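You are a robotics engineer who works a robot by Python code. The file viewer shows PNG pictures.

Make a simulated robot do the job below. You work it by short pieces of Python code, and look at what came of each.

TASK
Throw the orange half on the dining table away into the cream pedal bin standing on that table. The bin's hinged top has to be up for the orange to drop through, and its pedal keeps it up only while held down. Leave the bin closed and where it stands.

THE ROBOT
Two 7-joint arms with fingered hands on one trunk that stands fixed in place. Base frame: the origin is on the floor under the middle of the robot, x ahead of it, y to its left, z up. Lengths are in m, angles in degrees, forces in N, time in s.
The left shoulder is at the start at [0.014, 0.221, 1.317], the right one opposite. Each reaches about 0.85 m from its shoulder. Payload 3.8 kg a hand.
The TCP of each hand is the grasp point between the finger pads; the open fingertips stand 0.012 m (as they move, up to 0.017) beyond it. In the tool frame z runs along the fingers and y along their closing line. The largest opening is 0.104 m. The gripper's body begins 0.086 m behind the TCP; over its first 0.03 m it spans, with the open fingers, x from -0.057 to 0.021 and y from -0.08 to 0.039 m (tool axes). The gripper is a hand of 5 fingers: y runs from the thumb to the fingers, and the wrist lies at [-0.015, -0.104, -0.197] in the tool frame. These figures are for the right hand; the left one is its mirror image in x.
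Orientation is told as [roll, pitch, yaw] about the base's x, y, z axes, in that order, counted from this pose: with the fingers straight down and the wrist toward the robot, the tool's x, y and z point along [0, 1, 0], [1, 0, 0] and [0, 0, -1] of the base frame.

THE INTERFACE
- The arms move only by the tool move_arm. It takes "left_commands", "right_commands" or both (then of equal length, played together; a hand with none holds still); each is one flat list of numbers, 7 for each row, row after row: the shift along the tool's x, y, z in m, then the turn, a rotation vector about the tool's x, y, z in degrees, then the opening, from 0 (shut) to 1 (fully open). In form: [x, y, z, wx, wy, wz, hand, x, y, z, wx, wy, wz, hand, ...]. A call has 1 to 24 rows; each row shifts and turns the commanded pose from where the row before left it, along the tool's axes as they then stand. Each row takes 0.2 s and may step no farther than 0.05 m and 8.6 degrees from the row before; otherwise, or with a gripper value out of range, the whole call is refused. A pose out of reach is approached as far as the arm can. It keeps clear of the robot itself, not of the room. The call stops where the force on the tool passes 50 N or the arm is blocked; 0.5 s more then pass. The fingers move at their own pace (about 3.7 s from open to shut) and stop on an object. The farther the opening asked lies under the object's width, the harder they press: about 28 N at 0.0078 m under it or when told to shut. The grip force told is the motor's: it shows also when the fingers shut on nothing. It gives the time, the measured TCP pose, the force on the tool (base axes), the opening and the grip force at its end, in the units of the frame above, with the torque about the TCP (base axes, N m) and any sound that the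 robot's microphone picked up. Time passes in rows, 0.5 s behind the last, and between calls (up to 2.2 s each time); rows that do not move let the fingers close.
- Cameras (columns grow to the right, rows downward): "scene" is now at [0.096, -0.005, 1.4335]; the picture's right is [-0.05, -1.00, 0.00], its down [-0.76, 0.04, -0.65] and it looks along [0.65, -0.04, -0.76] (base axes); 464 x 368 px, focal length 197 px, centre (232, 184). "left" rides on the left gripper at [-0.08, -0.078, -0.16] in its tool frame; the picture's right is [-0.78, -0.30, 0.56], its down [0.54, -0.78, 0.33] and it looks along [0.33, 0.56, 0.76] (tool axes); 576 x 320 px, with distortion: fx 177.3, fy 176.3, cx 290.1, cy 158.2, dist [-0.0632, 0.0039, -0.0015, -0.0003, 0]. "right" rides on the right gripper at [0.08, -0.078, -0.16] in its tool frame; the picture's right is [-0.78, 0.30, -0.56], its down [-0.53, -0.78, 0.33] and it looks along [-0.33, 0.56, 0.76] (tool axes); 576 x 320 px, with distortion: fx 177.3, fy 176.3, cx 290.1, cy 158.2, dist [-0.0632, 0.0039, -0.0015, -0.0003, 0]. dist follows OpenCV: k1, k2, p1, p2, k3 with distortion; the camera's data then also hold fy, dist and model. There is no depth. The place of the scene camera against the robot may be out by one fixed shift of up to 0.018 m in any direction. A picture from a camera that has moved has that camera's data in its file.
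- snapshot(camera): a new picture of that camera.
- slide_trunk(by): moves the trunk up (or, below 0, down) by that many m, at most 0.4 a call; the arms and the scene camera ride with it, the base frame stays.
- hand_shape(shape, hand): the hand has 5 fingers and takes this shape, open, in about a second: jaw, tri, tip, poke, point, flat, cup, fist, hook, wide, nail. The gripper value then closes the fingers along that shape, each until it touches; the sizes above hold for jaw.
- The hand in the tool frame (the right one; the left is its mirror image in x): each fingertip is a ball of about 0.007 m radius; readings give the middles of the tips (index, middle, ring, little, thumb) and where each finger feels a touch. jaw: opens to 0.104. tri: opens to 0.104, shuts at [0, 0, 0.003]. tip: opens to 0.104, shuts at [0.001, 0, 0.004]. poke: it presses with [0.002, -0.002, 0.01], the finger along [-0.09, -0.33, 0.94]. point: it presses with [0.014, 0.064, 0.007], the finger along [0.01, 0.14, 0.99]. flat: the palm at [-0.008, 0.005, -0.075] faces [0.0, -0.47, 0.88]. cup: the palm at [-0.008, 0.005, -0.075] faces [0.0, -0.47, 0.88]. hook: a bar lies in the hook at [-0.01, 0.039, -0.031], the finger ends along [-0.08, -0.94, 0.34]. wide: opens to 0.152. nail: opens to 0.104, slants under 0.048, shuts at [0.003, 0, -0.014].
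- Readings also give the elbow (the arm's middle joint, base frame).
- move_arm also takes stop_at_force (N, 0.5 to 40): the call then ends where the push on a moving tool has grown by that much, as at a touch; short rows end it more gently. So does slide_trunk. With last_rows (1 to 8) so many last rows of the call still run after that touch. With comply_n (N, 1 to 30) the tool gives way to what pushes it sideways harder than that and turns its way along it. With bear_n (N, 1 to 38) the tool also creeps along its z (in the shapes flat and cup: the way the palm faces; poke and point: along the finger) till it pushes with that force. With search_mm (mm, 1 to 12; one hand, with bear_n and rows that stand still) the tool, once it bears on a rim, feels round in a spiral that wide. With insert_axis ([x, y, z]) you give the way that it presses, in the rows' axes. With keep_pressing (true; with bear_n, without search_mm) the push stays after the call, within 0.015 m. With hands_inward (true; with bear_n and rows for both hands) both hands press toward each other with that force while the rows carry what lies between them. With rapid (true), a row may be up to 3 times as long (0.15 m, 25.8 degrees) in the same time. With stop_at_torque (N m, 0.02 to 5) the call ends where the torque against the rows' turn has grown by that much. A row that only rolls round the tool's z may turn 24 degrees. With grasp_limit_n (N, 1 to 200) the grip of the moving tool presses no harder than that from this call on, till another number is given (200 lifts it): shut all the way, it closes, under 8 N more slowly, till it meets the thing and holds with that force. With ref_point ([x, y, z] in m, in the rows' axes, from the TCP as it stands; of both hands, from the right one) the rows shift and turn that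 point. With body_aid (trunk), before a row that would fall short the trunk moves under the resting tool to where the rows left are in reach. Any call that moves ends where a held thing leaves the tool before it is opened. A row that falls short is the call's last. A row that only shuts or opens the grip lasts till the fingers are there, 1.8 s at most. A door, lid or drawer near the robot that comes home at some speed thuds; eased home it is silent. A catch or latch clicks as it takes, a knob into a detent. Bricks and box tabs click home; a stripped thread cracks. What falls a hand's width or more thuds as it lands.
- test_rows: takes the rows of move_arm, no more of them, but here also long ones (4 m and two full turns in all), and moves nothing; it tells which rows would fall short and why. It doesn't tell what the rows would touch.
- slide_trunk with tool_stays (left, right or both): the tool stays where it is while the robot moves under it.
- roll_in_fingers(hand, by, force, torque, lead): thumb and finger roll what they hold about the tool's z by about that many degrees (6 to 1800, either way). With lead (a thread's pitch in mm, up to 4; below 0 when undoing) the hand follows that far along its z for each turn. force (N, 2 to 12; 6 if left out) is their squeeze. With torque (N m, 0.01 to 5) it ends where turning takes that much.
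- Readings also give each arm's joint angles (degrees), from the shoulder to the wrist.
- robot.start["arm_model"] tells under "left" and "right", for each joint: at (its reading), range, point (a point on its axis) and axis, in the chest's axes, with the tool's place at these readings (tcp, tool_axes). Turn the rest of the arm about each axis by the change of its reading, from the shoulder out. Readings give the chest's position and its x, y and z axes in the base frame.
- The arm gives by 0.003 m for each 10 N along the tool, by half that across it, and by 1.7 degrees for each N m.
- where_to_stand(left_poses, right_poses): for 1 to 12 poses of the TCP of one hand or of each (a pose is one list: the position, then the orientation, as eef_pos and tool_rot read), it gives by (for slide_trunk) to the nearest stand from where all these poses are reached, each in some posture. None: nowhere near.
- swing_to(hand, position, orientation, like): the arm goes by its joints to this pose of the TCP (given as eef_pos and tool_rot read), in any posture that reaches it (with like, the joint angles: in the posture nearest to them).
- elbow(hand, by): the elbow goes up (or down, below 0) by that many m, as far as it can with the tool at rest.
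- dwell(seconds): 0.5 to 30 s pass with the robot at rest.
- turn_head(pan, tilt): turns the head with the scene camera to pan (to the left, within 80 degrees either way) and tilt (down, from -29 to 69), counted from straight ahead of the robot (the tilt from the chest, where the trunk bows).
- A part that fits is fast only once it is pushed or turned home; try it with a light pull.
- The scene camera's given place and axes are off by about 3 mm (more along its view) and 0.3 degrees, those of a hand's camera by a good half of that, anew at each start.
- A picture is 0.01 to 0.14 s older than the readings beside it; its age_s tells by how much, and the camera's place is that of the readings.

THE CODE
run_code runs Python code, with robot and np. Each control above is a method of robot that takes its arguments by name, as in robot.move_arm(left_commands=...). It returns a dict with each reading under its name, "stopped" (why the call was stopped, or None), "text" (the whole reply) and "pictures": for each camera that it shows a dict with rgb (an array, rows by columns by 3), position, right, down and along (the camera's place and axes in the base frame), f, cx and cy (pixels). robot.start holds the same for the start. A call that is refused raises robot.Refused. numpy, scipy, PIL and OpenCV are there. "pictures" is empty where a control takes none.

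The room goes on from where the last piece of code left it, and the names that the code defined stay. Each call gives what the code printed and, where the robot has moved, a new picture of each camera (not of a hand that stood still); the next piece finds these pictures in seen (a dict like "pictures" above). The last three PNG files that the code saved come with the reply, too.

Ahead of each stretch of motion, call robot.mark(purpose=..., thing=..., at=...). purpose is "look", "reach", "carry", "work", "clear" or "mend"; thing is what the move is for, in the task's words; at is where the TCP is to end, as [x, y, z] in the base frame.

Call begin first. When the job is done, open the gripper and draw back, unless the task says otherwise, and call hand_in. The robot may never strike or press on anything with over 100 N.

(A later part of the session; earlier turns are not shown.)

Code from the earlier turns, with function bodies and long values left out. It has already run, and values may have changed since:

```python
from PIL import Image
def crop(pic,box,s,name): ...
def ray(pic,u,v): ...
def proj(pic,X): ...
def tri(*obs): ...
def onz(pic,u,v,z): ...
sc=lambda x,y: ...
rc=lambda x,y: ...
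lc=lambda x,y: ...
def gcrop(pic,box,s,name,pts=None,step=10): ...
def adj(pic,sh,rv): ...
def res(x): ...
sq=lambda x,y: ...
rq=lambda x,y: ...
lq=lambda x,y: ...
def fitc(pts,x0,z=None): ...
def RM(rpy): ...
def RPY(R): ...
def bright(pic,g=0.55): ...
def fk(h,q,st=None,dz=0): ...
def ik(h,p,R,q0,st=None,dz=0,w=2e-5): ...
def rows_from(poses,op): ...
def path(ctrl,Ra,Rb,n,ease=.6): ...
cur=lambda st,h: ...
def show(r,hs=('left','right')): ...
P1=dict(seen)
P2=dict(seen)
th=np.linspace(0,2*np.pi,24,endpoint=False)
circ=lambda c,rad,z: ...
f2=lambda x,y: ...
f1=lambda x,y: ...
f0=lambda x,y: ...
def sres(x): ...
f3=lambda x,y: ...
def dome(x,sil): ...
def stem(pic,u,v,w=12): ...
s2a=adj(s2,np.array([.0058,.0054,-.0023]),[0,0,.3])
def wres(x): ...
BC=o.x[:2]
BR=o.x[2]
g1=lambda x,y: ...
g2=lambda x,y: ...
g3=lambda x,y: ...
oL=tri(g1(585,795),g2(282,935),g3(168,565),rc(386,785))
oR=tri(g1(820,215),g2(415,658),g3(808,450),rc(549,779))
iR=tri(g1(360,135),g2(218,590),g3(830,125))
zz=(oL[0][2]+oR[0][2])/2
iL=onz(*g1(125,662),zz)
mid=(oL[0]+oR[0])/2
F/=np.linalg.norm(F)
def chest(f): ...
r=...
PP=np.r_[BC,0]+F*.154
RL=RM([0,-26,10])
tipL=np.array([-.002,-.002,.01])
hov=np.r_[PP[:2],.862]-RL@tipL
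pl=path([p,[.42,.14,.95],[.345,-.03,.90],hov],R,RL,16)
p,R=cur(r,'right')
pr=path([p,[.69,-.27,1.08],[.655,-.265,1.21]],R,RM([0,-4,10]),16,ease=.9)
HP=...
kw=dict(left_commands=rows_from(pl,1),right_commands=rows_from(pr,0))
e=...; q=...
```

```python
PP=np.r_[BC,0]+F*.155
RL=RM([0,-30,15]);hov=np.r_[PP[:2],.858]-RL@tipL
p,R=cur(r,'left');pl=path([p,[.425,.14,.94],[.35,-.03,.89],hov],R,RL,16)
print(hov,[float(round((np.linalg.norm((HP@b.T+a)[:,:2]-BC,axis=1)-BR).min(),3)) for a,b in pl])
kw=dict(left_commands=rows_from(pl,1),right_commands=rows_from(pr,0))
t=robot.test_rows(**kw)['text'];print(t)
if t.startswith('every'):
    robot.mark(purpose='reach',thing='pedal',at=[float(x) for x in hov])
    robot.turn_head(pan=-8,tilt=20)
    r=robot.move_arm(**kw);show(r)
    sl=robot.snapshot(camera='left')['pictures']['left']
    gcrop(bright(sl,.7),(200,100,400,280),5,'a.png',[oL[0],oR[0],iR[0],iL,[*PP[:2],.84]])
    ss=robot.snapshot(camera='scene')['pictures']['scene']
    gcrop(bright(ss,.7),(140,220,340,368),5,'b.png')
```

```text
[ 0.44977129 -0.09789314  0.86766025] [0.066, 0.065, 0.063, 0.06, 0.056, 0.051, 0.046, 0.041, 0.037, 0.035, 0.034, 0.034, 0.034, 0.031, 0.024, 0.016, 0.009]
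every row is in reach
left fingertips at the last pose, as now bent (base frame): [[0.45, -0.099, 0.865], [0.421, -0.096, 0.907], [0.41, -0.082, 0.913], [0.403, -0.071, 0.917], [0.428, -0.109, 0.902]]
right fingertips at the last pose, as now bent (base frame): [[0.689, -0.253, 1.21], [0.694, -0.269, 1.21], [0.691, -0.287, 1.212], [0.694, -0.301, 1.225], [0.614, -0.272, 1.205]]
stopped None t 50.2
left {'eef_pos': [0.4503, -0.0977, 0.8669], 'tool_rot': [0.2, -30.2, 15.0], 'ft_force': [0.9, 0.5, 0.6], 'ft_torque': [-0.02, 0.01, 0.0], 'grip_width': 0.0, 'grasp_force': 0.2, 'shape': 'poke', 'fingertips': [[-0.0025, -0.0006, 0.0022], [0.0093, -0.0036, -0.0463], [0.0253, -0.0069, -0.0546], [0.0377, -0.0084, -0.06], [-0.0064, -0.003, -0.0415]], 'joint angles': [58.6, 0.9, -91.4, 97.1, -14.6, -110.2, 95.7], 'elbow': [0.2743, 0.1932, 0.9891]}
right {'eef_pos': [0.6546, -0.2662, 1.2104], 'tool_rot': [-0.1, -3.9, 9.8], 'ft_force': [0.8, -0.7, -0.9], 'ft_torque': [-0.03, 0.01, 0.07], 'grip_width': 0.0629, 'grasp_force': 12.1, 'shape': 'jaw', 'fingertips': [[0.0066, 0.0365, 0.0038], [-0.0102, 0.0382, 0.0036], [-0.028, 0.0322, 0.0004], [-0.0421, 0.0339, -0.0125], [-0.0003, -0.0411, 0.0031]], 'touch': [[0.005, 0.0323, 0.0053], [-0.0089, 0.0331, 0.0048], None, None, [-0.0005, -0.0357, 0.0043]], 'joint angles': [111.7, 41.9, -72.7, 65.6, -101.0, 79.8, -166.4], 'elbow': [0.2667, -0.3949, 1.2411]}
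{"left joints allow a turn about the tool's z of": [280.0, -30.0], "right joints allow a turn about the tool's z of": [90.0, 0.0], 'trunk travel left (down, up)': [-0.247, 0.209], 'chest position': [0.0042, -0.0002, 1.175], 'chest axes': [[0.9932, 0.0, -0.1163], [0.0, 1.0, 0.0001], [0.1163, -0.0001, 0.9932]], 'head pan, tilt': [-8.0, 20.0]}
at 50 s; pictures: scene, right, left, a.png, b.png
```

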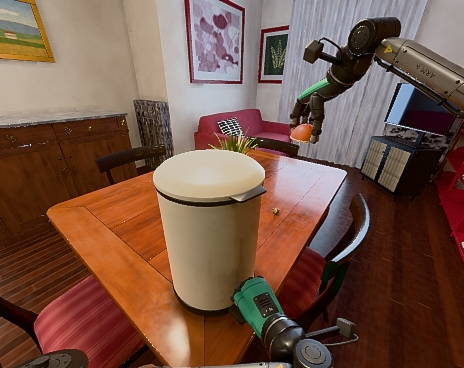

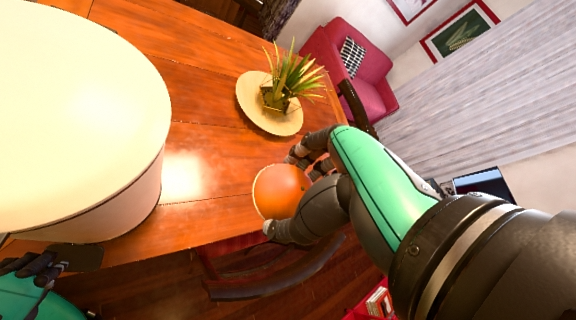

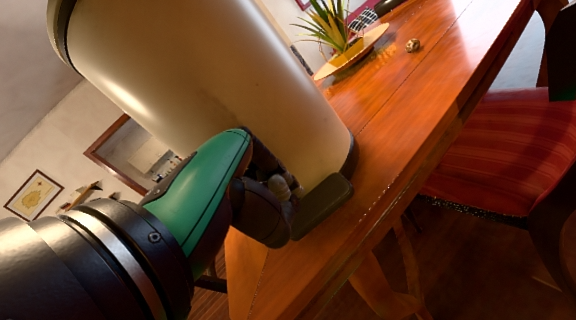

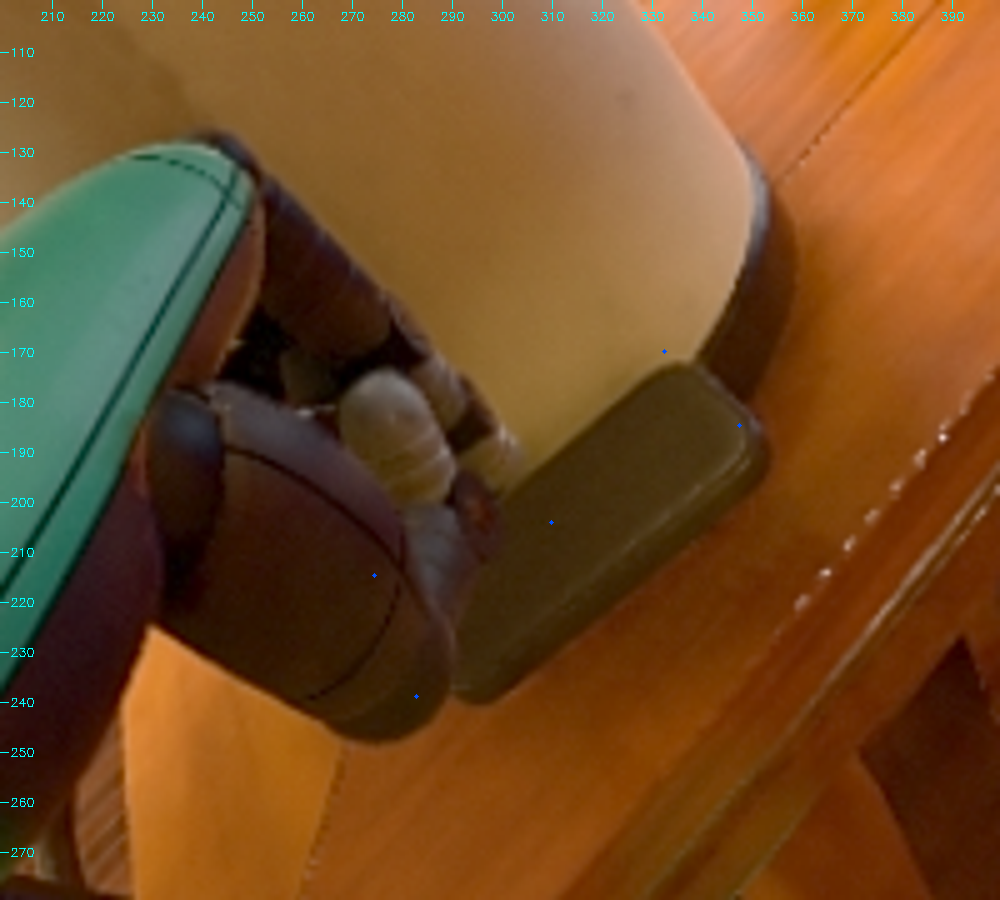

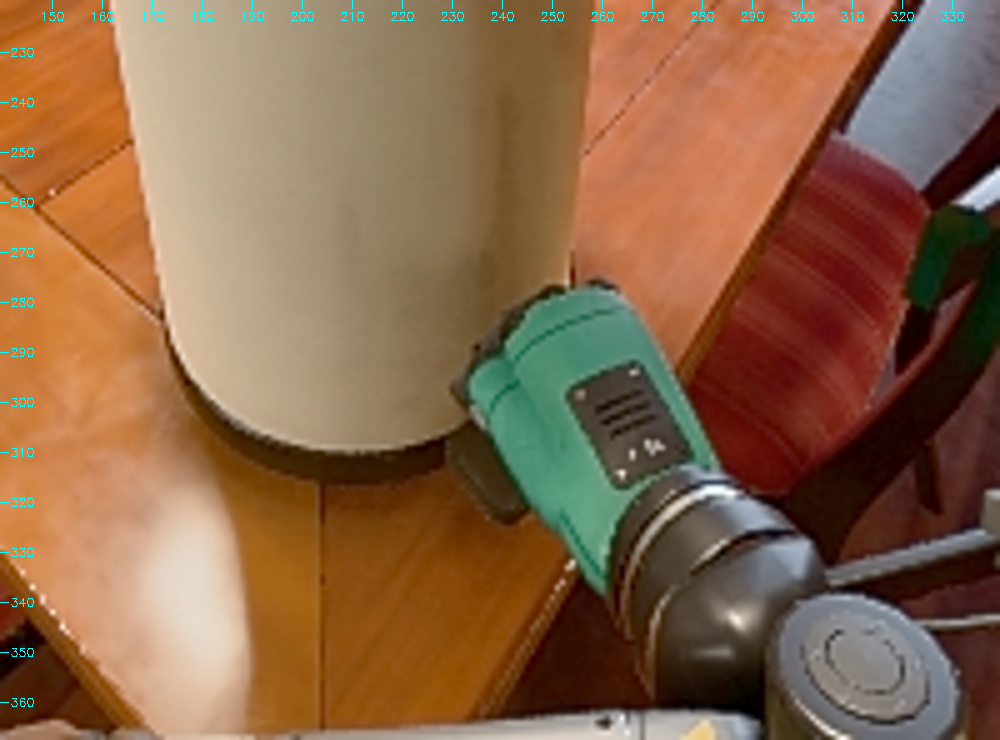

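```python
SC0=ss;SL0=sl
p,R=cur(r,'left')
zs=[0,.006,.012,.017]+[.017+.0025*i for i in range(1,16)]
ps=[(p-[0,0,z]-F*max(0,z-.022)*.08,R) for z in zs]
robot.mark(purpose='work',thing='pedal',at=[float(x) for x in ps[-1][0]])
r=robot.move_arm(left_commands=rows_from(ps,1),stop_at_force=18);show(r)
sl=robot.snapshot(camera='left')['pictures']['left']
gcrop(bright(sl,.7),(200,100,400,280),5,'a.png')
```

```text
stopped None t 54.4
left {'eef_pos': [0.449, -0.0967, 0.8192], 'tool_rot': [-0.1, -30.3, 15.1], 'ft_force': [-2.3, 0.7, 8.7], 'ft_torque': [0.01, -0.05, 0.0], 'grip_width': 0.0, 'grasp_force': 0.2, 'shape': 'poke', 'fingertips': [[-0.0025, -0.0006, 0.0022], [0.0093, -0.0036, -0.0463], [0.0253, -0.0069, -0.0546], [0.0377, -0.0084, -0.06], [-0.0064, -0.003, -0.0415]], 'touch': [[-0.0038, 0.0013, 0.0093], None, None, None, None], 'joint angles': [54.3, 0.7, -94.1, 91.0, -18.1, -105.3, 99.9], 'elbow': [0.2571, 0.1934, 0.9742]}
right {'eef_pos': [0.6531, -0.266, 1.2094], 'tool_rot': [-0.1, -3.9, 9.8], 'ft_force': [0.5, -0.8, -1.6], 'ft_torque': [-0.02, 0.0, -0.01], 'grip_width': 0.0608, 'grasp_force': 11.8, 'shape': 'jaw', 'fingertips': [[0.0066, 0.0365, 0.0038], [-0.011, 0.0374, 0.0026], [-0.028, 0.0322, 0.0004], [-0.0421, 0.0339, -0.0125], [-0.0003, -0.0411, 0.0031]], 'touch': [[0.0049, 0.0317, 0.0055], [-0.0093, 0.0334, 0.0032], [-0.0249, 0.0274, 0.0024], None, [0.0005, -0.035, 0.0031]], 'joint angles': [111.7, 41.8, -72.7, 65.5, -101.0, 79.8, -166.4], 'elbow': [0.2687, -0.395, 1.2392]}
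{"left joints allow a turn about the tool's z of": [260.0, -40.0], 'trunk travel left (down, up)': [-0.247, 0.209], 'chest position': [0.0031, -0.0004, 1.1755], 'chest axes': [[0.9933, 0.0, -0.1153], [0.0, 1.0, -0.0001], [0.1153, 0.0001, 0.9933]], 'head pan, tilt': [-8.0, 20.0], 'heard': 'click'}
at 54 s; pictures: scene, left, a.png
```

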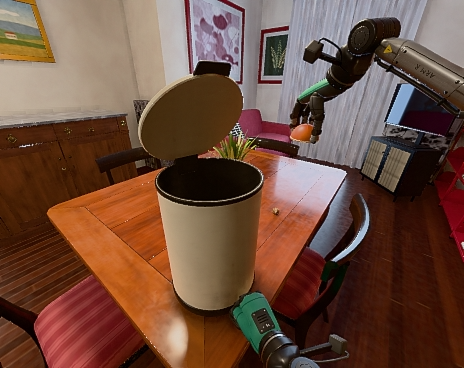

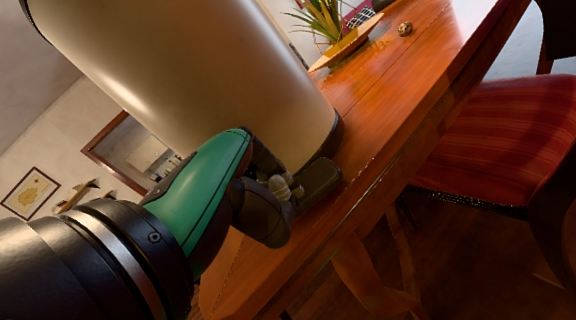

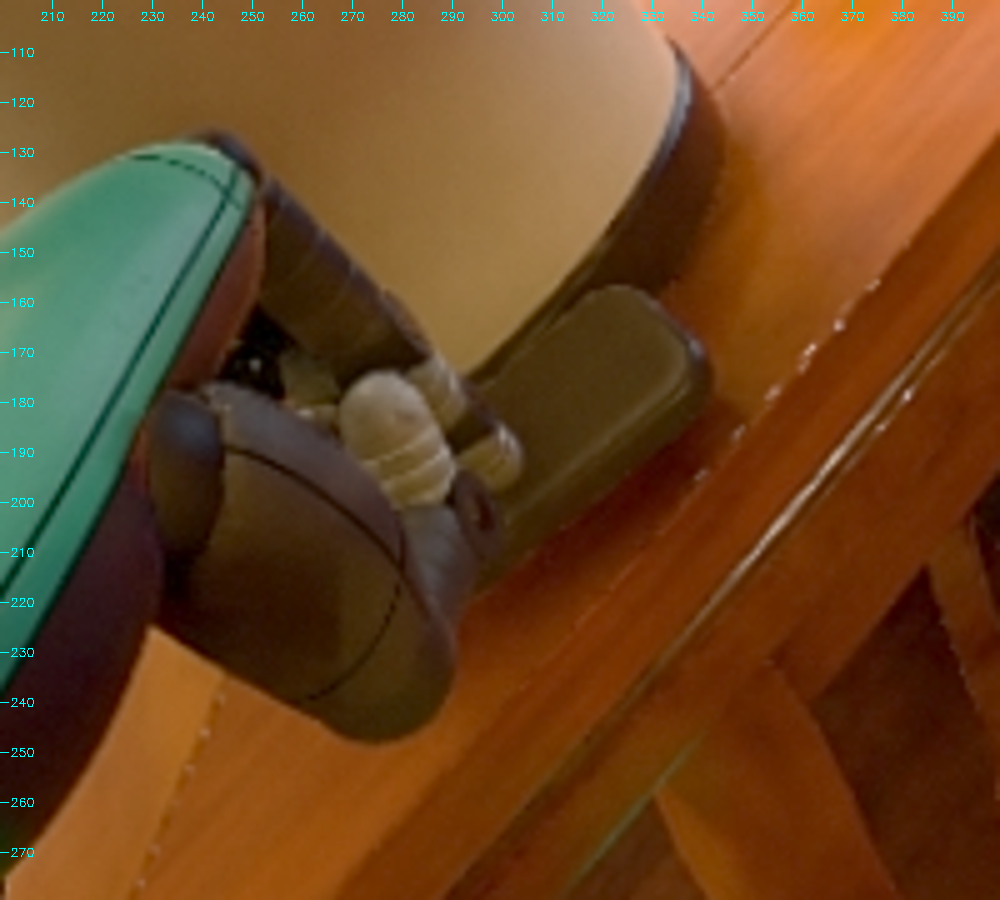

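```python
ss=seen['scene'];sr=robot.snapshot(camera='right')['pictures']['right']
print(stem(sr,303,189,5))
ssa=adj(ss,np.array([.0058,.0054,-.0023]),[0,0,.3])
LAT=np.cross([0,0,1],F);H=np.r_[BC,1.145]-F*.125
def lidpts(a):
    u=F*np.cos(np.radians(a))+np.array([0,0,1])*np.sin(np.radians(a))
    return np.r_[H+u*.125+.124*(np.cos(th)[:,None]*u+np.sin(th)[:,None]*LAT),[H+u*.268+LAT*s for s in(-.033,0,.033)]]
for a in(50,55,60,65,70,75,80):print(a,proj(ssa,lidpts(a)[-3:]).round(0).tolist())
gcrop(bright(ssa,.8),(120,40,340,220),5,'a.png',np.r_[lidpts(65),circ(BC,BR,1.143)])
gcrop(sr,(0,0,400,320),3,'b.png',None,20)
```

```text
(np.float64(304.4031757092475), np.float64(189.90443874593913))
50 [[205.0, 67.0], [222.0, 68.0], [237.0, 69.0]]
55 [[199.0, 57.0], [216.0, 59.0], [231.0, 61.0]]
60 [[192.0, 49.0], [209.0, 52.0], [224.0, 54.0]]
65 [[186.0, 43.0], [202.0, 46.0], [218.0, 48.0]]
70 [[179.0, 39.0], [196.0, 41.0], [211.0, 44.0]]
75 [[174.0, 36.0], [190.0, 38.0], [205.0, 41.0]]
80 [[168.0, 34.0], [184.0, 37.0], [199.0, 39.0]]
at 55 s; pictures: a.png, b.png
```

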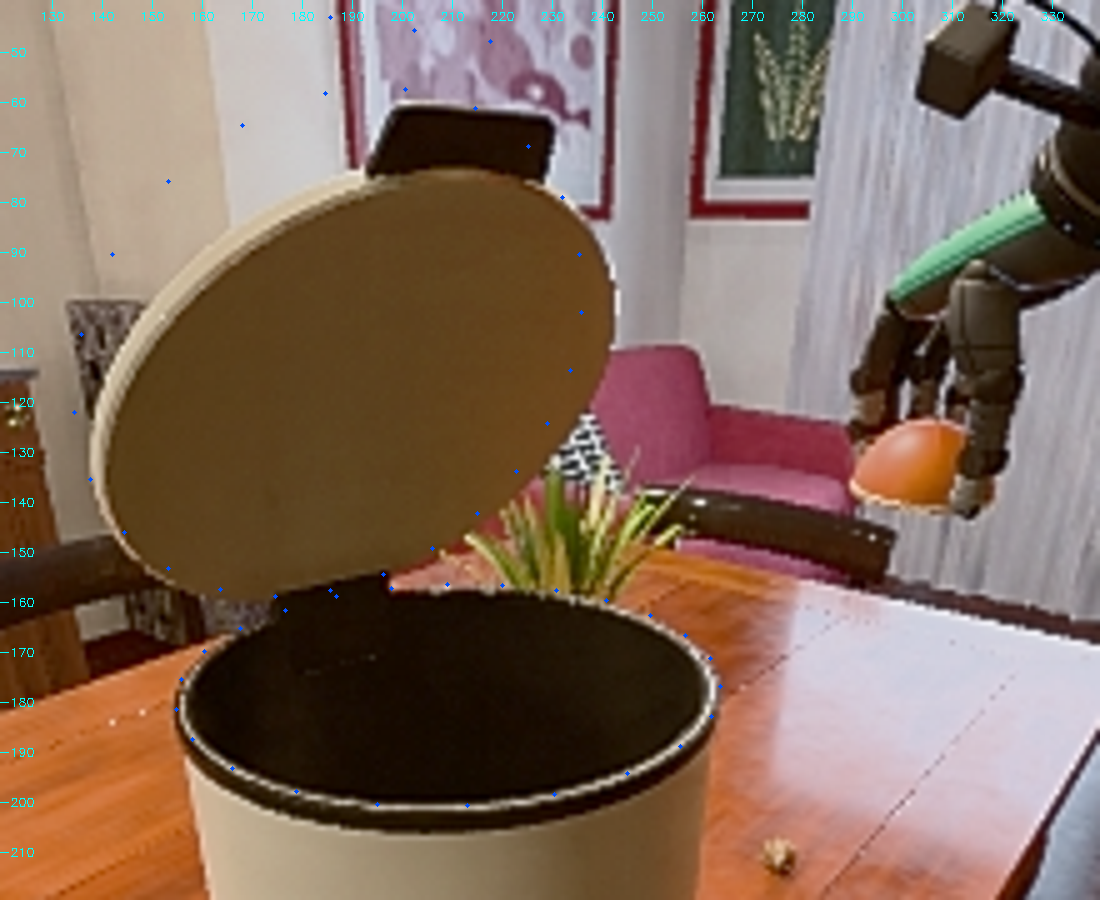

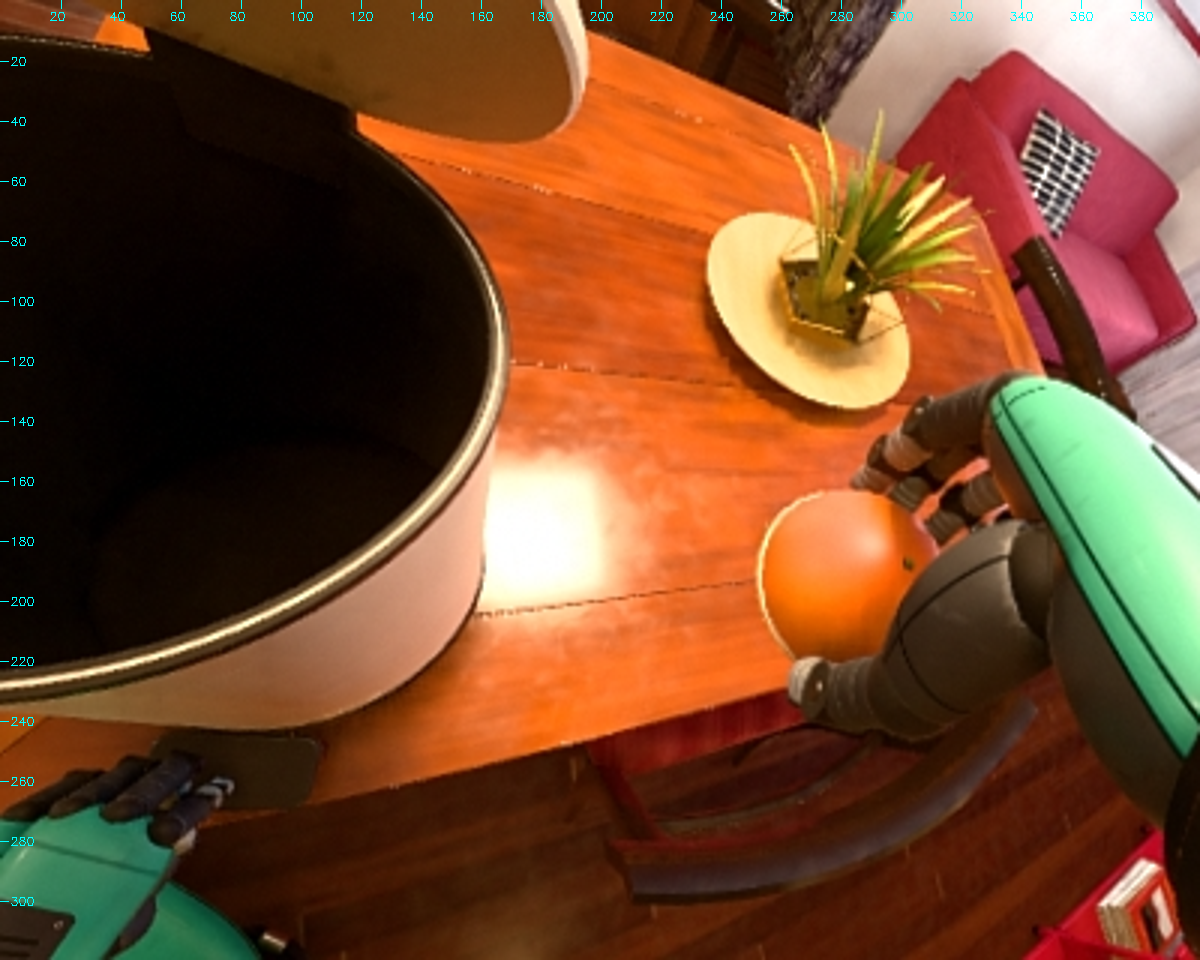

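```python
p,R=cur(r,'left')
ps=[(p-[0,0,z]-F*z*.15,R) for z in(0,.002,.004,.0055,.007,.008,.009)]
robot.mark(purpose='work',thing='pedal',at=[float(x) for x in ps[-1][0]])
r=robot.move_arm(left_commands=rows_from(ps,1),stop_at_force=5);show(r)
ss=robot.snapshot(camera='scene')['pictures']['scene'];ssa=adj(ss,np.array([.0058,.0054,-.0023]),[0,0,.3])
gcrop(bright(ssa,.8),(120,20,340,220),4,'a.png',np.r_[lidpts(70),circ(BC,BR,1.143)])
p,R=cur(r,'right')
RD=RM([0,-10,28]);pd=np.r_[BC,1.135]+F*.028
pr=path([p,[.585,-.12,1.21],[pd[0],pd[1]-.005,1.21],pd],R,RD,12,ease=.9)
HR=np.array([[x,y,z] for x in(-.058,.024) for y,z in((.07,.011),(.074,-.05),(.05,-.09),(.02,-.125),(-.068,.011),(-.08,-.09))]+[[.035,0,.013],[.08,-.078,-.16],[.09,-.06,-.185]])
def clr(pa,a):
    n=F*np.sin(np.radians(a))-np.array([0,0,1])*np.cos(np.radians(a));o=[]
    for p,R in pa:
        X=HR@R.T+p;m=np.abs((X-H)@LAT)<.135
        rr=np.linalg.norm(X[:,:2]-BC,axis=1)
        o.append((float(round(((X[m]-H)@n).min(),3)) if m.any() else None,float(round(np.hypot(rr-.118,np.clip(X[:,2]-1.145,0,None)).min(),3))))
    return o
print(clr(pr,65));print(robot.test_rows(right_commands=rows_from(pr,0))['text'])
```

```text
stopped stopped in row 5 (left hand): the force on the tool changed by as much as was asked; the commanded pose now lies on the row's line, as far along as the tool got t 56.3
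left {'eef_pos': [0.4521, -0.0971, 0.814], 'tool_rot': [-0.2, -30.2, 15.0], 'ft_force': [-1.6, -0.4, 2.9], 'ft_torque': [-0.01, -0.04, 0.0], 'grip_width': 0.0, 'grasp_force': 0.0, 'shape': 'poke', 'fingertips': [[-0.0028, -0.0001, 0.0034], [0.0093, -0.0036, -0.0463], [0.0253, -0.0069, -0.0546], [0.0377, -0.0084, -0.06], [-0.0064, -0.003, -0.0415]], 'touch': [[-0.004, 0.0017, 0.011], None, None, None, None], 'joint angles': [54.7, 0.8, -94.8, 90.5, -17.4, -104.8, 100.9], 'elbow': [0.2604, 0.1965, 0.9738]}
right {'eef_pos': [0.6549, -0.2667, 1.2108], 'tool_rot': [-0.1, -3.8, 9.7], 'ft_force': [-0.6, 0.7, -1.8], 'ft_torque': [-0.01, -0.07, 0.01], 'grip_width': 0.0608, 'grasp_force': 12.3, 'shape': 'jaw', 'fingertips': [[0.0066, 0.0365, 0.0038], [-0.011, 0.0374, 0.0026], [-0.028, 0.0322, 0.0004], [-0.0421, 0.0339, -0.0125], [-0.0003, -0.0411, 0.0031]], 'touch': [[0.0057, 0.0323, 0.0047], [-0.0092, 0.0335, 0.0045], [-0.0237, 0.0266, 0.0016], None, [-0.0001, -0.0361, 0.0038]], 'joint angles': [111.6, 41.8, -72.7, 65.5, -101.0, 79.7, -166.4], 'elbow': [0.2683, -0.3959, 1.2419]}
{"left joints allow a turn about the tool's z of": [260.0, -40.0], 'trunk travel left (down, up)': [-0.247, 0.209], 'chest position': [0.0038, -0.0014, 1.176], 'chest axes': [[0.9933, 0.0001, -0.1156], [-0.0001, 1.0, 0.0], [0.1156, 0.0001, 0.9933]], 'head pan, tilt': [-8.0, 20.0], 'stopped in row 5 (left hand)': "the force on the tool changed by as much as was asked; the commanded pose now lies on the row's line, as far along as the tool got"}
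[(None, 0.117), (0.103, 0.11), (0.105, 0.096), (0.107, 0.078), (0.109, 0.06), (0.047, 0.051), (0.044, 0.044), (0.041, 0.038), (0.04, 0.033), (0.043, 0.013), (0.048, 0.003), (0.054, 0.007), (0.057, 0.008)]
every row is in reach
right fingertips at the last pose, as now bent (base frame): [[0.591, -0.01, 1.138], [0.6, -0.024, 1.139], [0.602, -0.042, 1.141], [0.609, -0.054, 1.153], [0.526, -0.051, 1.126]]
at 56 s; pictures: scene, left, a.png
```

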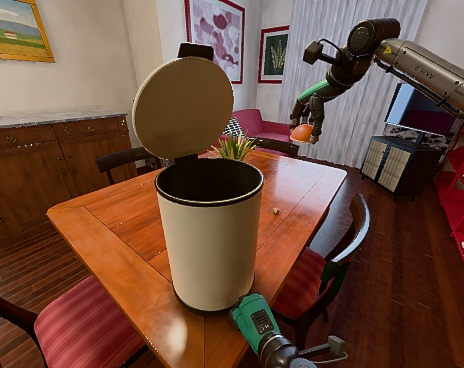

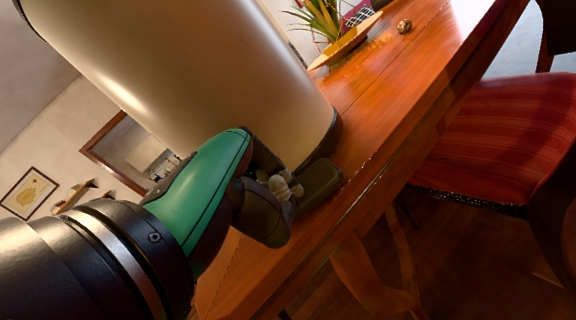

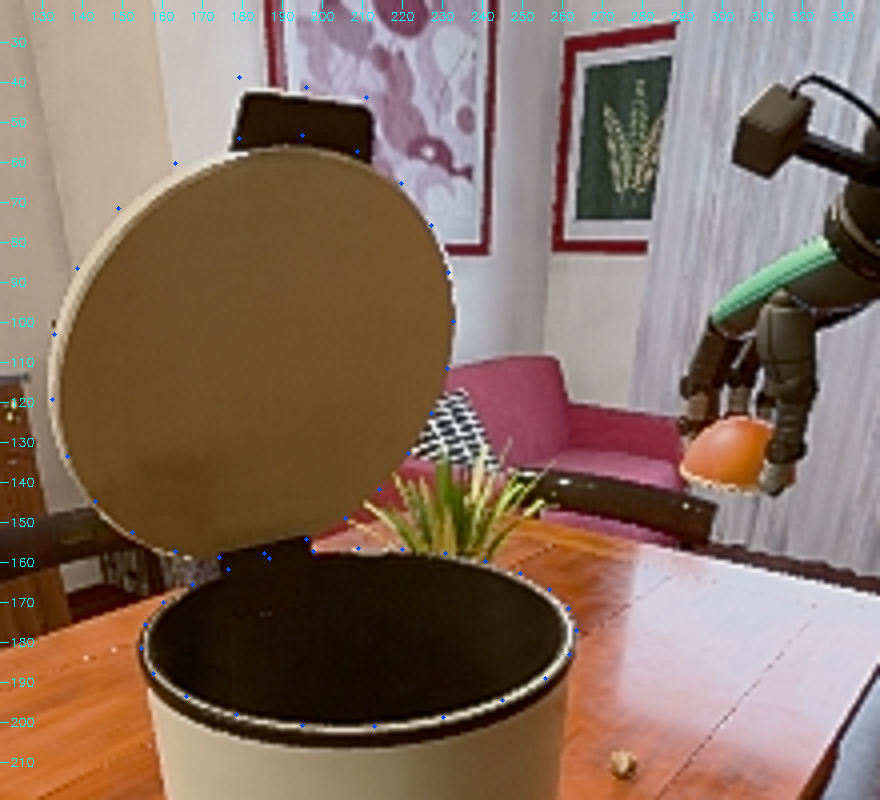

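```python
p,R=cur(r,'right')
RD=RM([0,-8,28]);pd=np.r_[BC,1.135]+F*.018
pr=path([p,[.59,-.12,1.215],[pd[0],pd[1],1.215],pd],R,RD,13,ease=.9)
print(clr(pr,69))
robot.mark(purpose='carry',thing='orange half',at=[float(x) for x in pd])
r=robot.move_arm(right_commands=rows_from(pr,0));show(r)
```

```text
[(None, 0.117), (0.125, 0.111), (0.125, 0.099), (0.126, 0.082), (0.126, 0.065), (0.084, 0.055), (0.05, 0.051), (0.045, 0.045), (0.041, 0.044), (0.039, 0.029), (0.04, 0.012), (0.045, 0.013), (0.05, 0.015), (0.053, 0.016)]
stopped None t 60.2
left {'eef_pos': [0.4502, -0.096, 0.8151], 'tool_rot': [-0.3, -30.3, 15.2], 'ft_force': [0.8, 1.4, 4.8], 'ft_torque': [-0.03, -0.02, 0.03], 'grip_width': 0.0, 'grasp_force': 0.1, 'shape': 'poke', 'fingertips': [[-0.0045, -0.0057, 0.0004], [0.0093, -0.0036, -0.0463], [0.0253, -0.0069, -0.0546], [0.0377, -0.0084, -0.06], [-0.0064, -0.003, -0.0415]], 'touch': [[-0.0071, -0.0054, 0.0081], None, None, None, None], 'joint angles': [54.1, 0.9, -94.1, 90.6, -18.2, -104.8, 100.2], 'elbow': [0.2569, 0.1955, 0.9696]}
right {'eef_pos': [0.5687, -0.026, 1.1355], 'tool_rot': [0.5, -8.0, 28.0], 'ft_force': [0.1, -0.2, -1.1], 'ft_torque': [0.03, 0.0, 0.0], 'grip_width': 0.0608, 'grasp_force': 12.4, 'shape': 'jaw', 'fingertips': [[0.0066, 0.0365, 0.0038], [-0.0118, 0.0376, 0.0032], [-0.0274, 0.0311, 0.0], [-0.0421, 0.0339, -0.0125], [0.0015, -0.0405, 0.0027]], 'touch': [[0.0046, 0.0321, 0.0051], [-0.0105, 0.0324, 0.0032], [-0.0247, 0.0271, 0.0014], None, [0.0018, -0.036, 0.0046]], 'joint angles': [103.5, 35.1, -74.7, 96.4, -107.3, 71.0, -144.3], 'elbow': [0.2982, -0.3672, 1.2082]}
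{"right joints allow a turn about the tool's z of": [130.0, -20.0], 'trunk travel left (down, up)': [-0.247, 0.209], 'chest position': [0.0036, -0.0013, 1.1755], 'chest axes': [[0.9933, 0.0, -0.116], [0.0, 1.0, -0.0001], [0.116, 0.0001, 0.9933]], 'head pan, tilt': [-8.0, 20.0]}
at 60 s; pictures: scene, right
```

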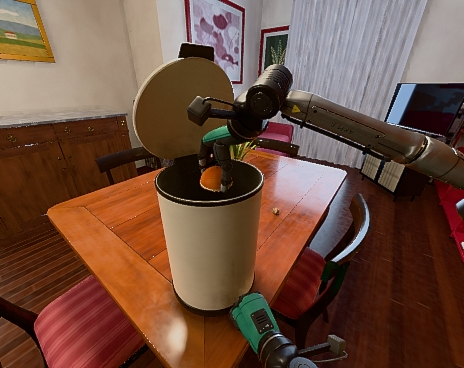

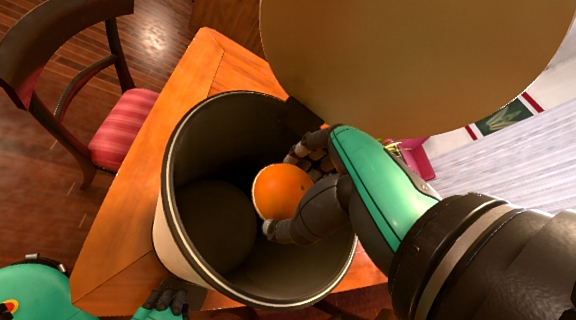

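```python
robot.mark(purpose='clear',thing='orange half',at=r['right_eef_pos'])
r=robot.move_arm(right_commands=[0,0,0,0,0,0,.9]);show(r)
sr=robot.snapshot(camera='right')['pictures']['right']
gcrop(bright(sr,.7),(140,80,380,320),4,'a.png')
```

```text
stopped None t 61.9
left {'eef_pos': [0.4519, -0.0973, 0.8155], 'tool_rot': [-0.4, -30.1, 15.1], 'ft_force': [-0.9, -2.1, 4.6], 'mean force': [0.34, -0.56, 5.28], 'ft_torque': [-0.03, -0.01, 0.0], 'grip_width': 0.0, 'grasp_force': 0.0, 'shape': 'poke', 'fingertips': [[-0.0042, -0.0114, -0.0003], [0.0093, -0.0036, -0.0463], [0.0253, -0.0069, -0.0546], [0.0377, -0.0084, -0.06], [-0.0065, -0.0042, -0.0409]], 'touch': [[-0.0065, -0.0081, 0.0068], None, None, None, None], 'joint angles': [54.1, 0.9, -94.0, 90.7, -18.1, -104.7, 100.2], 'elbow': [0.2569, 0.1955, 0.9696]}
right {'eef_pos': [0.5694, -0.0267, 1.1358], 'tool_rot': [0.5, -8.0, 28.0], 'ft_force': [0.5, -0.2, 0.1], 'mean force': [0.11, -0.05, -0.44], 'ft_torque': [-0.02, 0.01, 0.0], 'grip_width': 0.0935, 'grasp_force': 0.0, 'shape': 'jaw', 'fingertips': [[0.006, 0.0544, 0.0037], [-0.0111, 0.0548, 0.0036], [-0.0278, 0.0543, -0.0003], [-0.043, 0.0536, -0.0173], [0.0, -0.0543, 0.0027]], 'joint angles': [103.5, 35.1, -74.6, 96.2, -107.2, 71.0, -144.5], 'elbow': [0.2982, -0.3672, 1.2082]}
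{"right joints allow a turn about the tool's z of": [130.0, -20.0], 'trunk travel left (down, up)': [-0.247, 0.209], 'chest position': [0.0032, 0.0001, 1.1743], 'chest axes': [[0.9933, 0.0, -0.1156], [0.0, 1.0, 0.0002], [0.1156, -0.0002, 0.9933]], 'head pan, tilt': [-8.0, 20.0], 'heard': 'thud'}
at 62 s; pictures: scene, right, a.png
```

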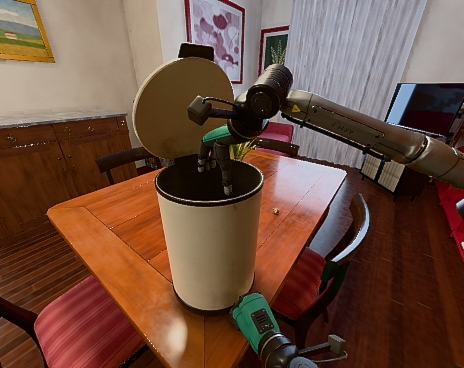

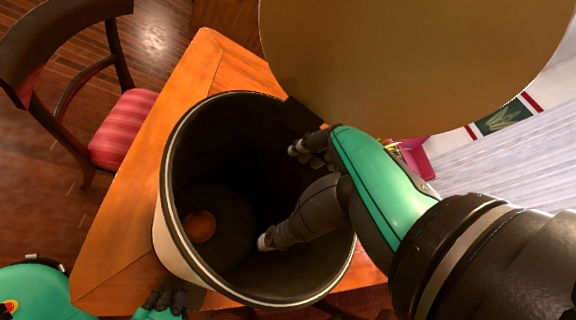

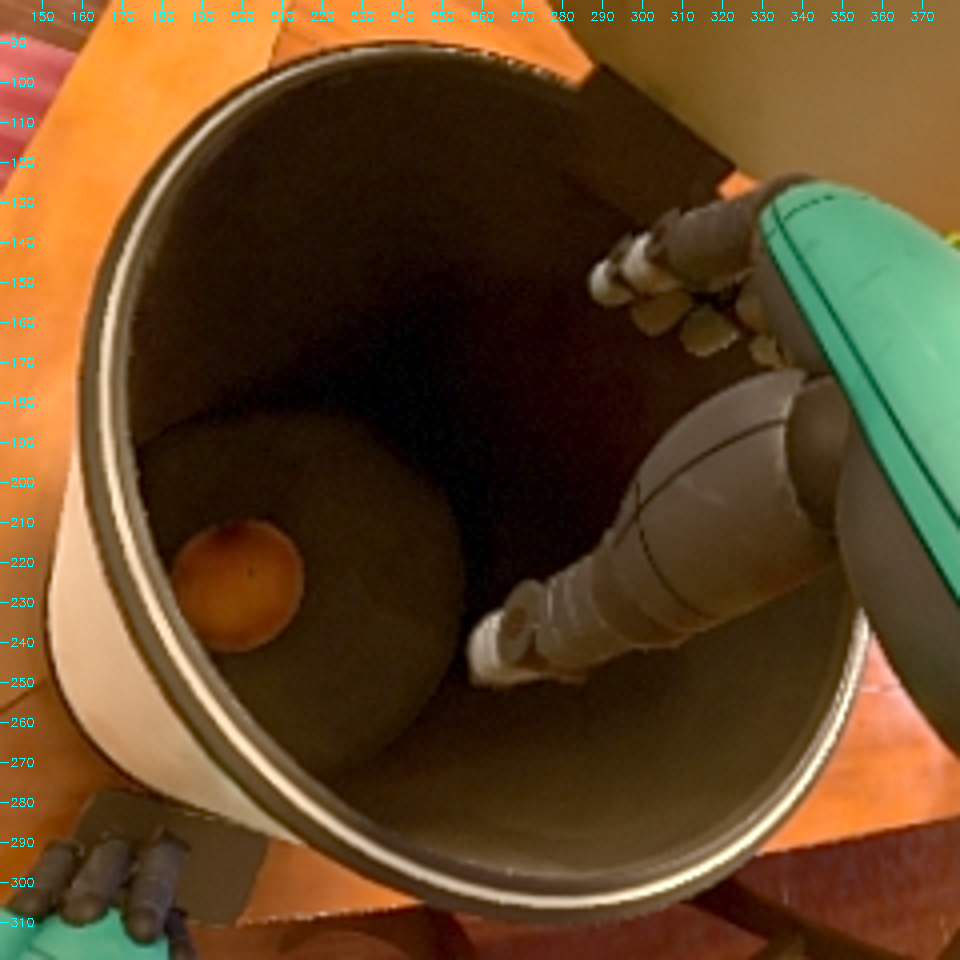

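```python
z=robot.snapshot(camera='left');sl=z['pictures']['left'];print(z['text'])
p,R=cur(r,'left');tp=R@r['left_touch'][0]+p;print(tp,np.linalg.norm(tp[:2]-BC))
gcrop(bright(sl,.6),(260,140,360,240),9,'a.png',[tp,tp+F*.005,tp+F*.01])
gcrop(bright(sr,.6),(130,260,230,320),10,'b.png',[tp])
```

```text
taken
[ 0.45011031 -0.10456436  0.80559414] 0.16076497445091503
at 62 s; pictures: a.png, b.png
```

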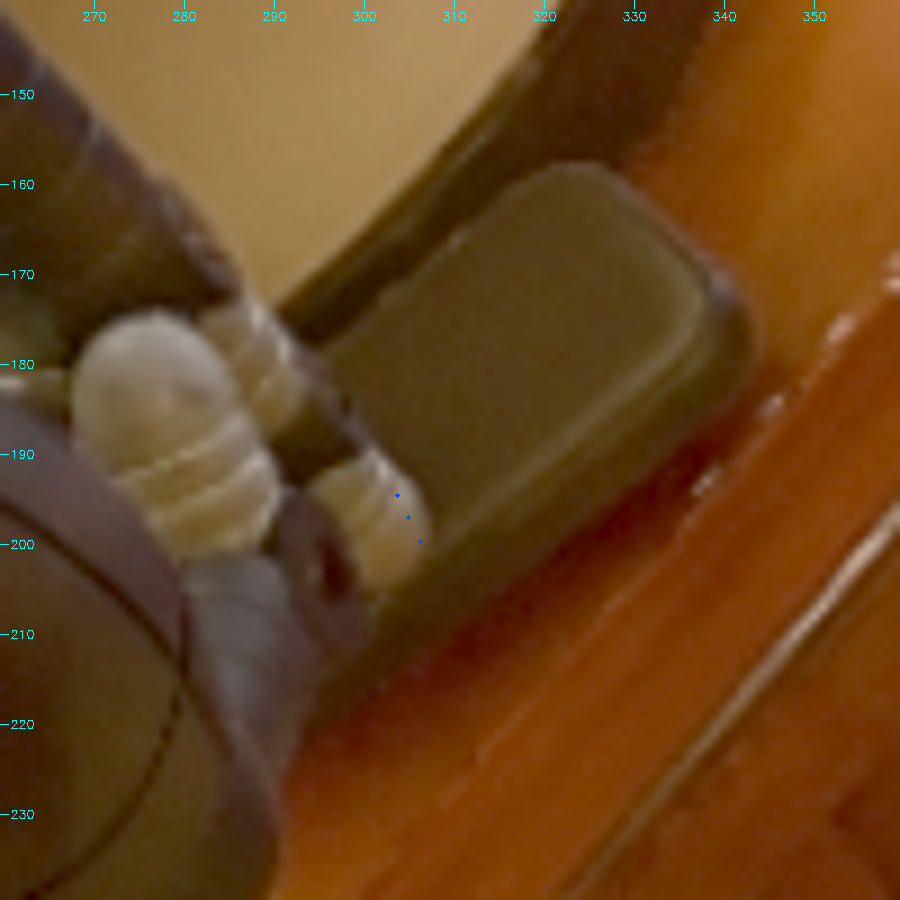

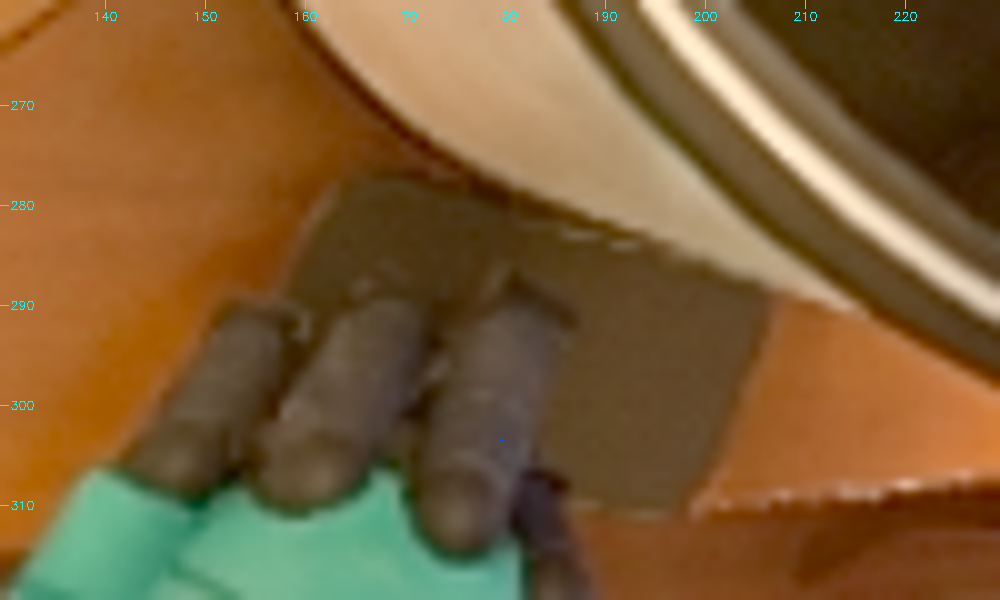

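```python
p,R=cur(r,'right')
pe=np.array([.53,-.31,1.23])
pr=path([p,p+F*.015+[0,0,.09],[.53,-.13,1.23],pe],R,RM([0,-6,18]),12,ease=.7)
print(clr(pr,69))
t=robot.test_rows(right_commands=rows_from(pr,.9))['text'];print(t)
if t.startswith('every'):
    robot.mark(purpose='clear',thing='pedal bin',at=[float(x) for x in pe])
    r=robot.move_arm(right_commands=rows_from(pr,[.9]*8+[1]*4));show(r)
    if r['stopped'] is None:
        p,R=cur(r,'left')
        zs=list(np.linspace(0,.02,9))+list(np.linspace(.02,.038,13)[1:])
        robot.mark(purpose='work',thing='pedal',at=[float(p[0]),float(p[1]),float(p[2]+.038)])
        r=robot.move_arm(left_commands=rows_from([(p+[0,0,z],R) for z in zs],1));show(r,['left'])
```

```text
[(0.053, 0.017), (0.05, 0.014), (0.049, 0.007), (0.053, 0.026), (0.065, 0.043), (0.082, 0.061), (0.1, 0.067), (0.119, 0.074), (0.138, 0.087), (0.235, 0.104), (0.246, 0.124), (0.255, 0.141), (0.26, 0.152)]
every row is in reach
right fingertips at the last pose, as now bent (base frame): [[0.58, -0.287, 1.233], [0.585, -0.303, 1.234], [0.59, -0.32, 1.238], [0.592, -0.335, 1.255], [0.478, -0.327, 1.223]]
stopped None t 64.7
left {'eef_pos': [0.4526, -0.097, 0.815], 'tool_rot': [-0.2, -30.2, 15.3], 'ft_force': [1.3, -0.2, 6.6], 'ft_torque': [-0.02, -0.03, 0.01], 'grip_width': 0.0, 'grasp_force': 0.0, 'shape': 'poke', 'fingertips': [[-0.0027, -0.0058, -0.0008], [0.0093, -0.0036, -0.0463], [0.0253, -0.0069, -0.0546], [0.0377, -0.0084, -0.06], [-0.0055, -0.003, -0.041]], 'touch': [[-0.006, -0.0036, 0.0091], None, None, None, None], 'joint angles': [54.0, 0.9, -94.1, 90.4, -18.2, -104.5, 100.3], 'elbow': [0.2531, 0.1947, 0.9718]}
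right {'eef_pos': [0.5298, -0.3092, 1.234], 'tool_rot': [-0.4, -6.4, 18.5], 'ft_force': [0.2, 1.1, -0.1], 'ft_torque': [-0.02, 0.0, 0.01], 'grip_width': 0.1009, 'grasp_force': 0.0, 'shape': 'jaw', 'fingertips': [[0.0059, 0.0572, 0.0027], [-0.0107, 0.0593, 0.0032], [-0.0278, 0.0589, 0.0001], [-0.0431, 0.0573, -0.0189], [-0.0001, -0.0599, 0.0016]], 'joint angles': [109.0, 65.6, -63.3, 93.8, -90.7, 84.9, -168.9], 'elbow': [0.1818, -0.4755, 1.2181]}
{"right joints allow a turn about the tool's z of": [130.0, 0.0], 'trunk travel left (down, up)': [-0.247, 0.209], 'chest position': [0.003, 0.0, 1.1766], 'chest axes': [[0.9934, 0.0001, -0.1146], [-0.0001, 1.0, 0.0001], [0.1146, -0.0001, 0.9934]], 'head pan, tilt': [-8.0, 20.0]}
stopped None t 69.0
left {'eef_pos': [0.4521, -0.0961, 0.8517], 'tool_rot': [-0.2, -30.1, 15.1], 'ft_force': [-0.4, -0.1, 0.3], 'ft_torque': [-0.01, 0.01, -0.05], 'grip_width': 0.0, 'grasp_force': 0.1, 'shape': 'poke', 'fingertips': [[-0.0017, 0.0006, 0.0025], [0.0093, -0.0036, -0.0463], [0.0253, -0.0069, -0.0546], [0.0377, -0.0084, -0.06], [-0.0055, -0.003, -0.041]], 'joint angles': [55.9, 1.4, -91.3, 95.2, -17.2, -107.7, 96.2], 'elbow': [0.2652, 0.199, 0.9808]}
{"left joints allow a turn about the tool's z of": [280.0, -30.0], 'trunk travel left (down, up)': [-0.247, 0.209], 'chest position': [0.0034, 0.0, 1.1766], 'chest axes': [[0.9934, 0.0, -0.1151], [0.0, 1.0, 0.0001], [0.1151, -0.0001, 0.9934]], 'head pan, tilt': [-8.0, 20.0], 'heard': 'thud'}
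at 69 s; pictures: scene, right, left
```

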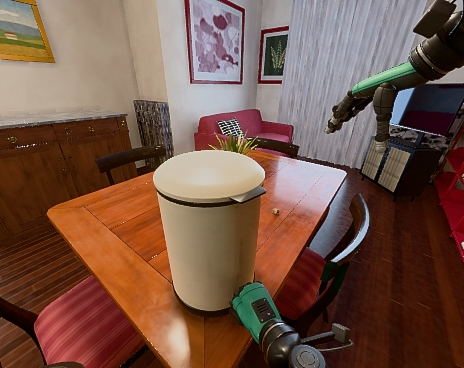

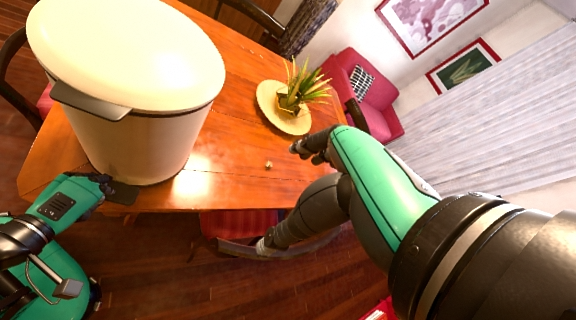

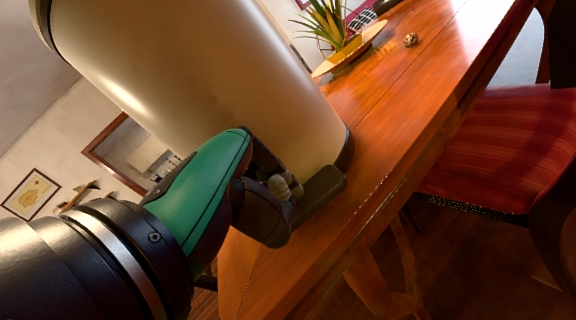

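```python
p,R=cur(r,'left')
pe=np.array([.36,.13,.90])
pl=path([p,[.37,-.10,.885],[.35,.02,.895],pe],R,RM([0,-15,0]),10)
print([float(round((np.linalg.norm((HP@b.T+a)[:,:2]-BC,axis=1)-BR).min(),3)) for a,b in pl])
t=robot.test_rows(left_commands=rows_from(pl,1))['text'];print(t)
if t.startswith('every'):
    robot.mark(purpose='clear',thing='pedal',at=[float(x) for x in pe])
    r=robot.move_arm(left_commands=rows_from(pl,1))
    print(r['stopped'])
    if r['stopped'] is None: r=robot.hand_shape(shape='jaw',hand='left')
    show(r)
    ss=robot.snapshot(camera='scene')['pictures']['scene']
    both=np.hstack([SC0['rgb'][120:340,135:295],ss['rgb'][120:340,135:295]])
    Image.fromarray(both).resize((1280,880),Image.BICUBIC).save('a.png')
```

```text
[0.007, 0.02, 0.036, 0.052, 0.063, 0.069, 0.077, 0.086, 0.096, 0.105, 0.112]
left hand would fall short: row 8, 9, 10 (row 8: joint 4 at its end (1 is at the shoulder); short by 0.029 m and 2.0 degrees; the last pose is in reach with the trunk moved by 0.05 m; with body_aid the robot looks for a place from which the rows are in reach)
left fingertips at the last pose, as now bent (base frame): [[0.362, 0.128, 0.898], [0.345, 0.139, 0.946], [0.34, 0.155, 0.953], [0.337, 0.167, 0.958], [0.347, 0.124, 0.94]]
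at 69 s; pictures: scene
```

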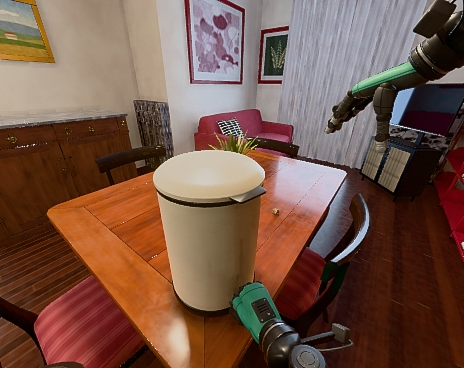

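```python
p,R=cur(r,'left')
for pe,c2 in(([.42,.18,.89],[.355,.03,.88]),([.44,.20,.88],[.365,.03,.87])):
    pe=np.array(pe);pl=path([p,[.38,-.10,.875],c2,pe],R,RM([0,-15,5]),11)
    print([float(round((np.linalg.norm((HP@b.T+a)[:,:2]-BC,axis=1)-BR).min(),3)) for a,b in pl])
    t=robot.test_rows(left_commands=rows_from(pl,1))['text'];print(t)
    if t.startswith('every'):break
if t.startswith('every'):
    robot.mark(purpose='clear',thing='pedal',at=[float(x) for x in pe])
    r=robot.move_arm(left_commands=rows_from(pl,1))
    print(r['stopped'])
    if r['stopped'] is None: r=robot.hand_shape(shape='jaw',hand='left')
    show(r)
    ss=robot.snapshot(camera='scene')['pictures']['scene']
    both=np.hstack([SC0['rgb'][120:340,135:295],ss['rgb'][120:340,135:295]])
    Image.fromarray(both).resize((1280,880),Image.BICUBIC).save('a.png')
```

```text
[0.007, 0.02, 0.036, 0.048, 0.051, 0.053, 0.057, 0.064, 0.074, 0.085, 0.095, 0.103]
every row is in reach
left fingertips at the last pose, as now bent (base frame): [[0.422, 0.178, 0.889], [0.404, 0.187, 0.936], [0.398, 0.203, 0.943], [0.394, 0.215, 0.948], [0.408, 0.173, 0.93]]
None
stopped None t 72.5
left {'eef_pos': [0.4211, 0.1792, 0.8906], 'tool_rot': [0.0, -14.9, 4.9], 'ft_force': [0.1, -0.5, 0.4], 'ft_torque': [0.0, -0.05, 0.0], 'grip_width': 0.0959, 'grasp_force': 0.1, 'shape': 'jaw', 'fingertips': [[-0.0044, 0.0539, 0.004], [0.011, 0.056, 0.0058], [0.0271, 0.0528, 0.0021], [0.0431, 0.0472, -0.0145], [0.0002, -0.0555, 0.0029]], 'joint angles': [54.9, 69.5, -75.5, 142.8, 9.8, -77.7, 85.2], 'elbow': [0.1463, 0.4831, 1.0921]}
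right {'eef_pos': [0.5292, -0.3083, 1.2325], 'tool_rot': [-0.5, -6.4, 18.5], 'ft_force': [-0.3, 0.0, 0.1], 'ft_torque': [-0.01, 0.01, 0.01], 'grip_width': 0.1009, 'grasp_force': 0.0, 'shape': 'jaw', 'fingertips': [[0.0059, 0.0572, 0.0027], [-0.0107, 0.0593, 0.0032], [-0.0278, 0.0589, 0.0001], [-0.0431, 0.0573, -0.0189], [-0.0001, -0.0599, 0.0016]], 'joint angles': [109.1, 65.5, -63.3, 93.8, -90.8, 85.0, -168.8], 'elbow': [0.1822, -0.4764, 1.2154]}
{'trunk travel left (down, up)': [-0.247, 0.209], 'chest position': [0.0041, 0.0, 1.1756], 'chest axes': [[0.9933, 0.0, -0.1158], [0.0, 1.0, 0.0], [0.1158, 0.0, 0.9933]], 'head pan, tilt': [-8.0, 20.0]}
at 73 s; pictures: scene, left, a.png
```

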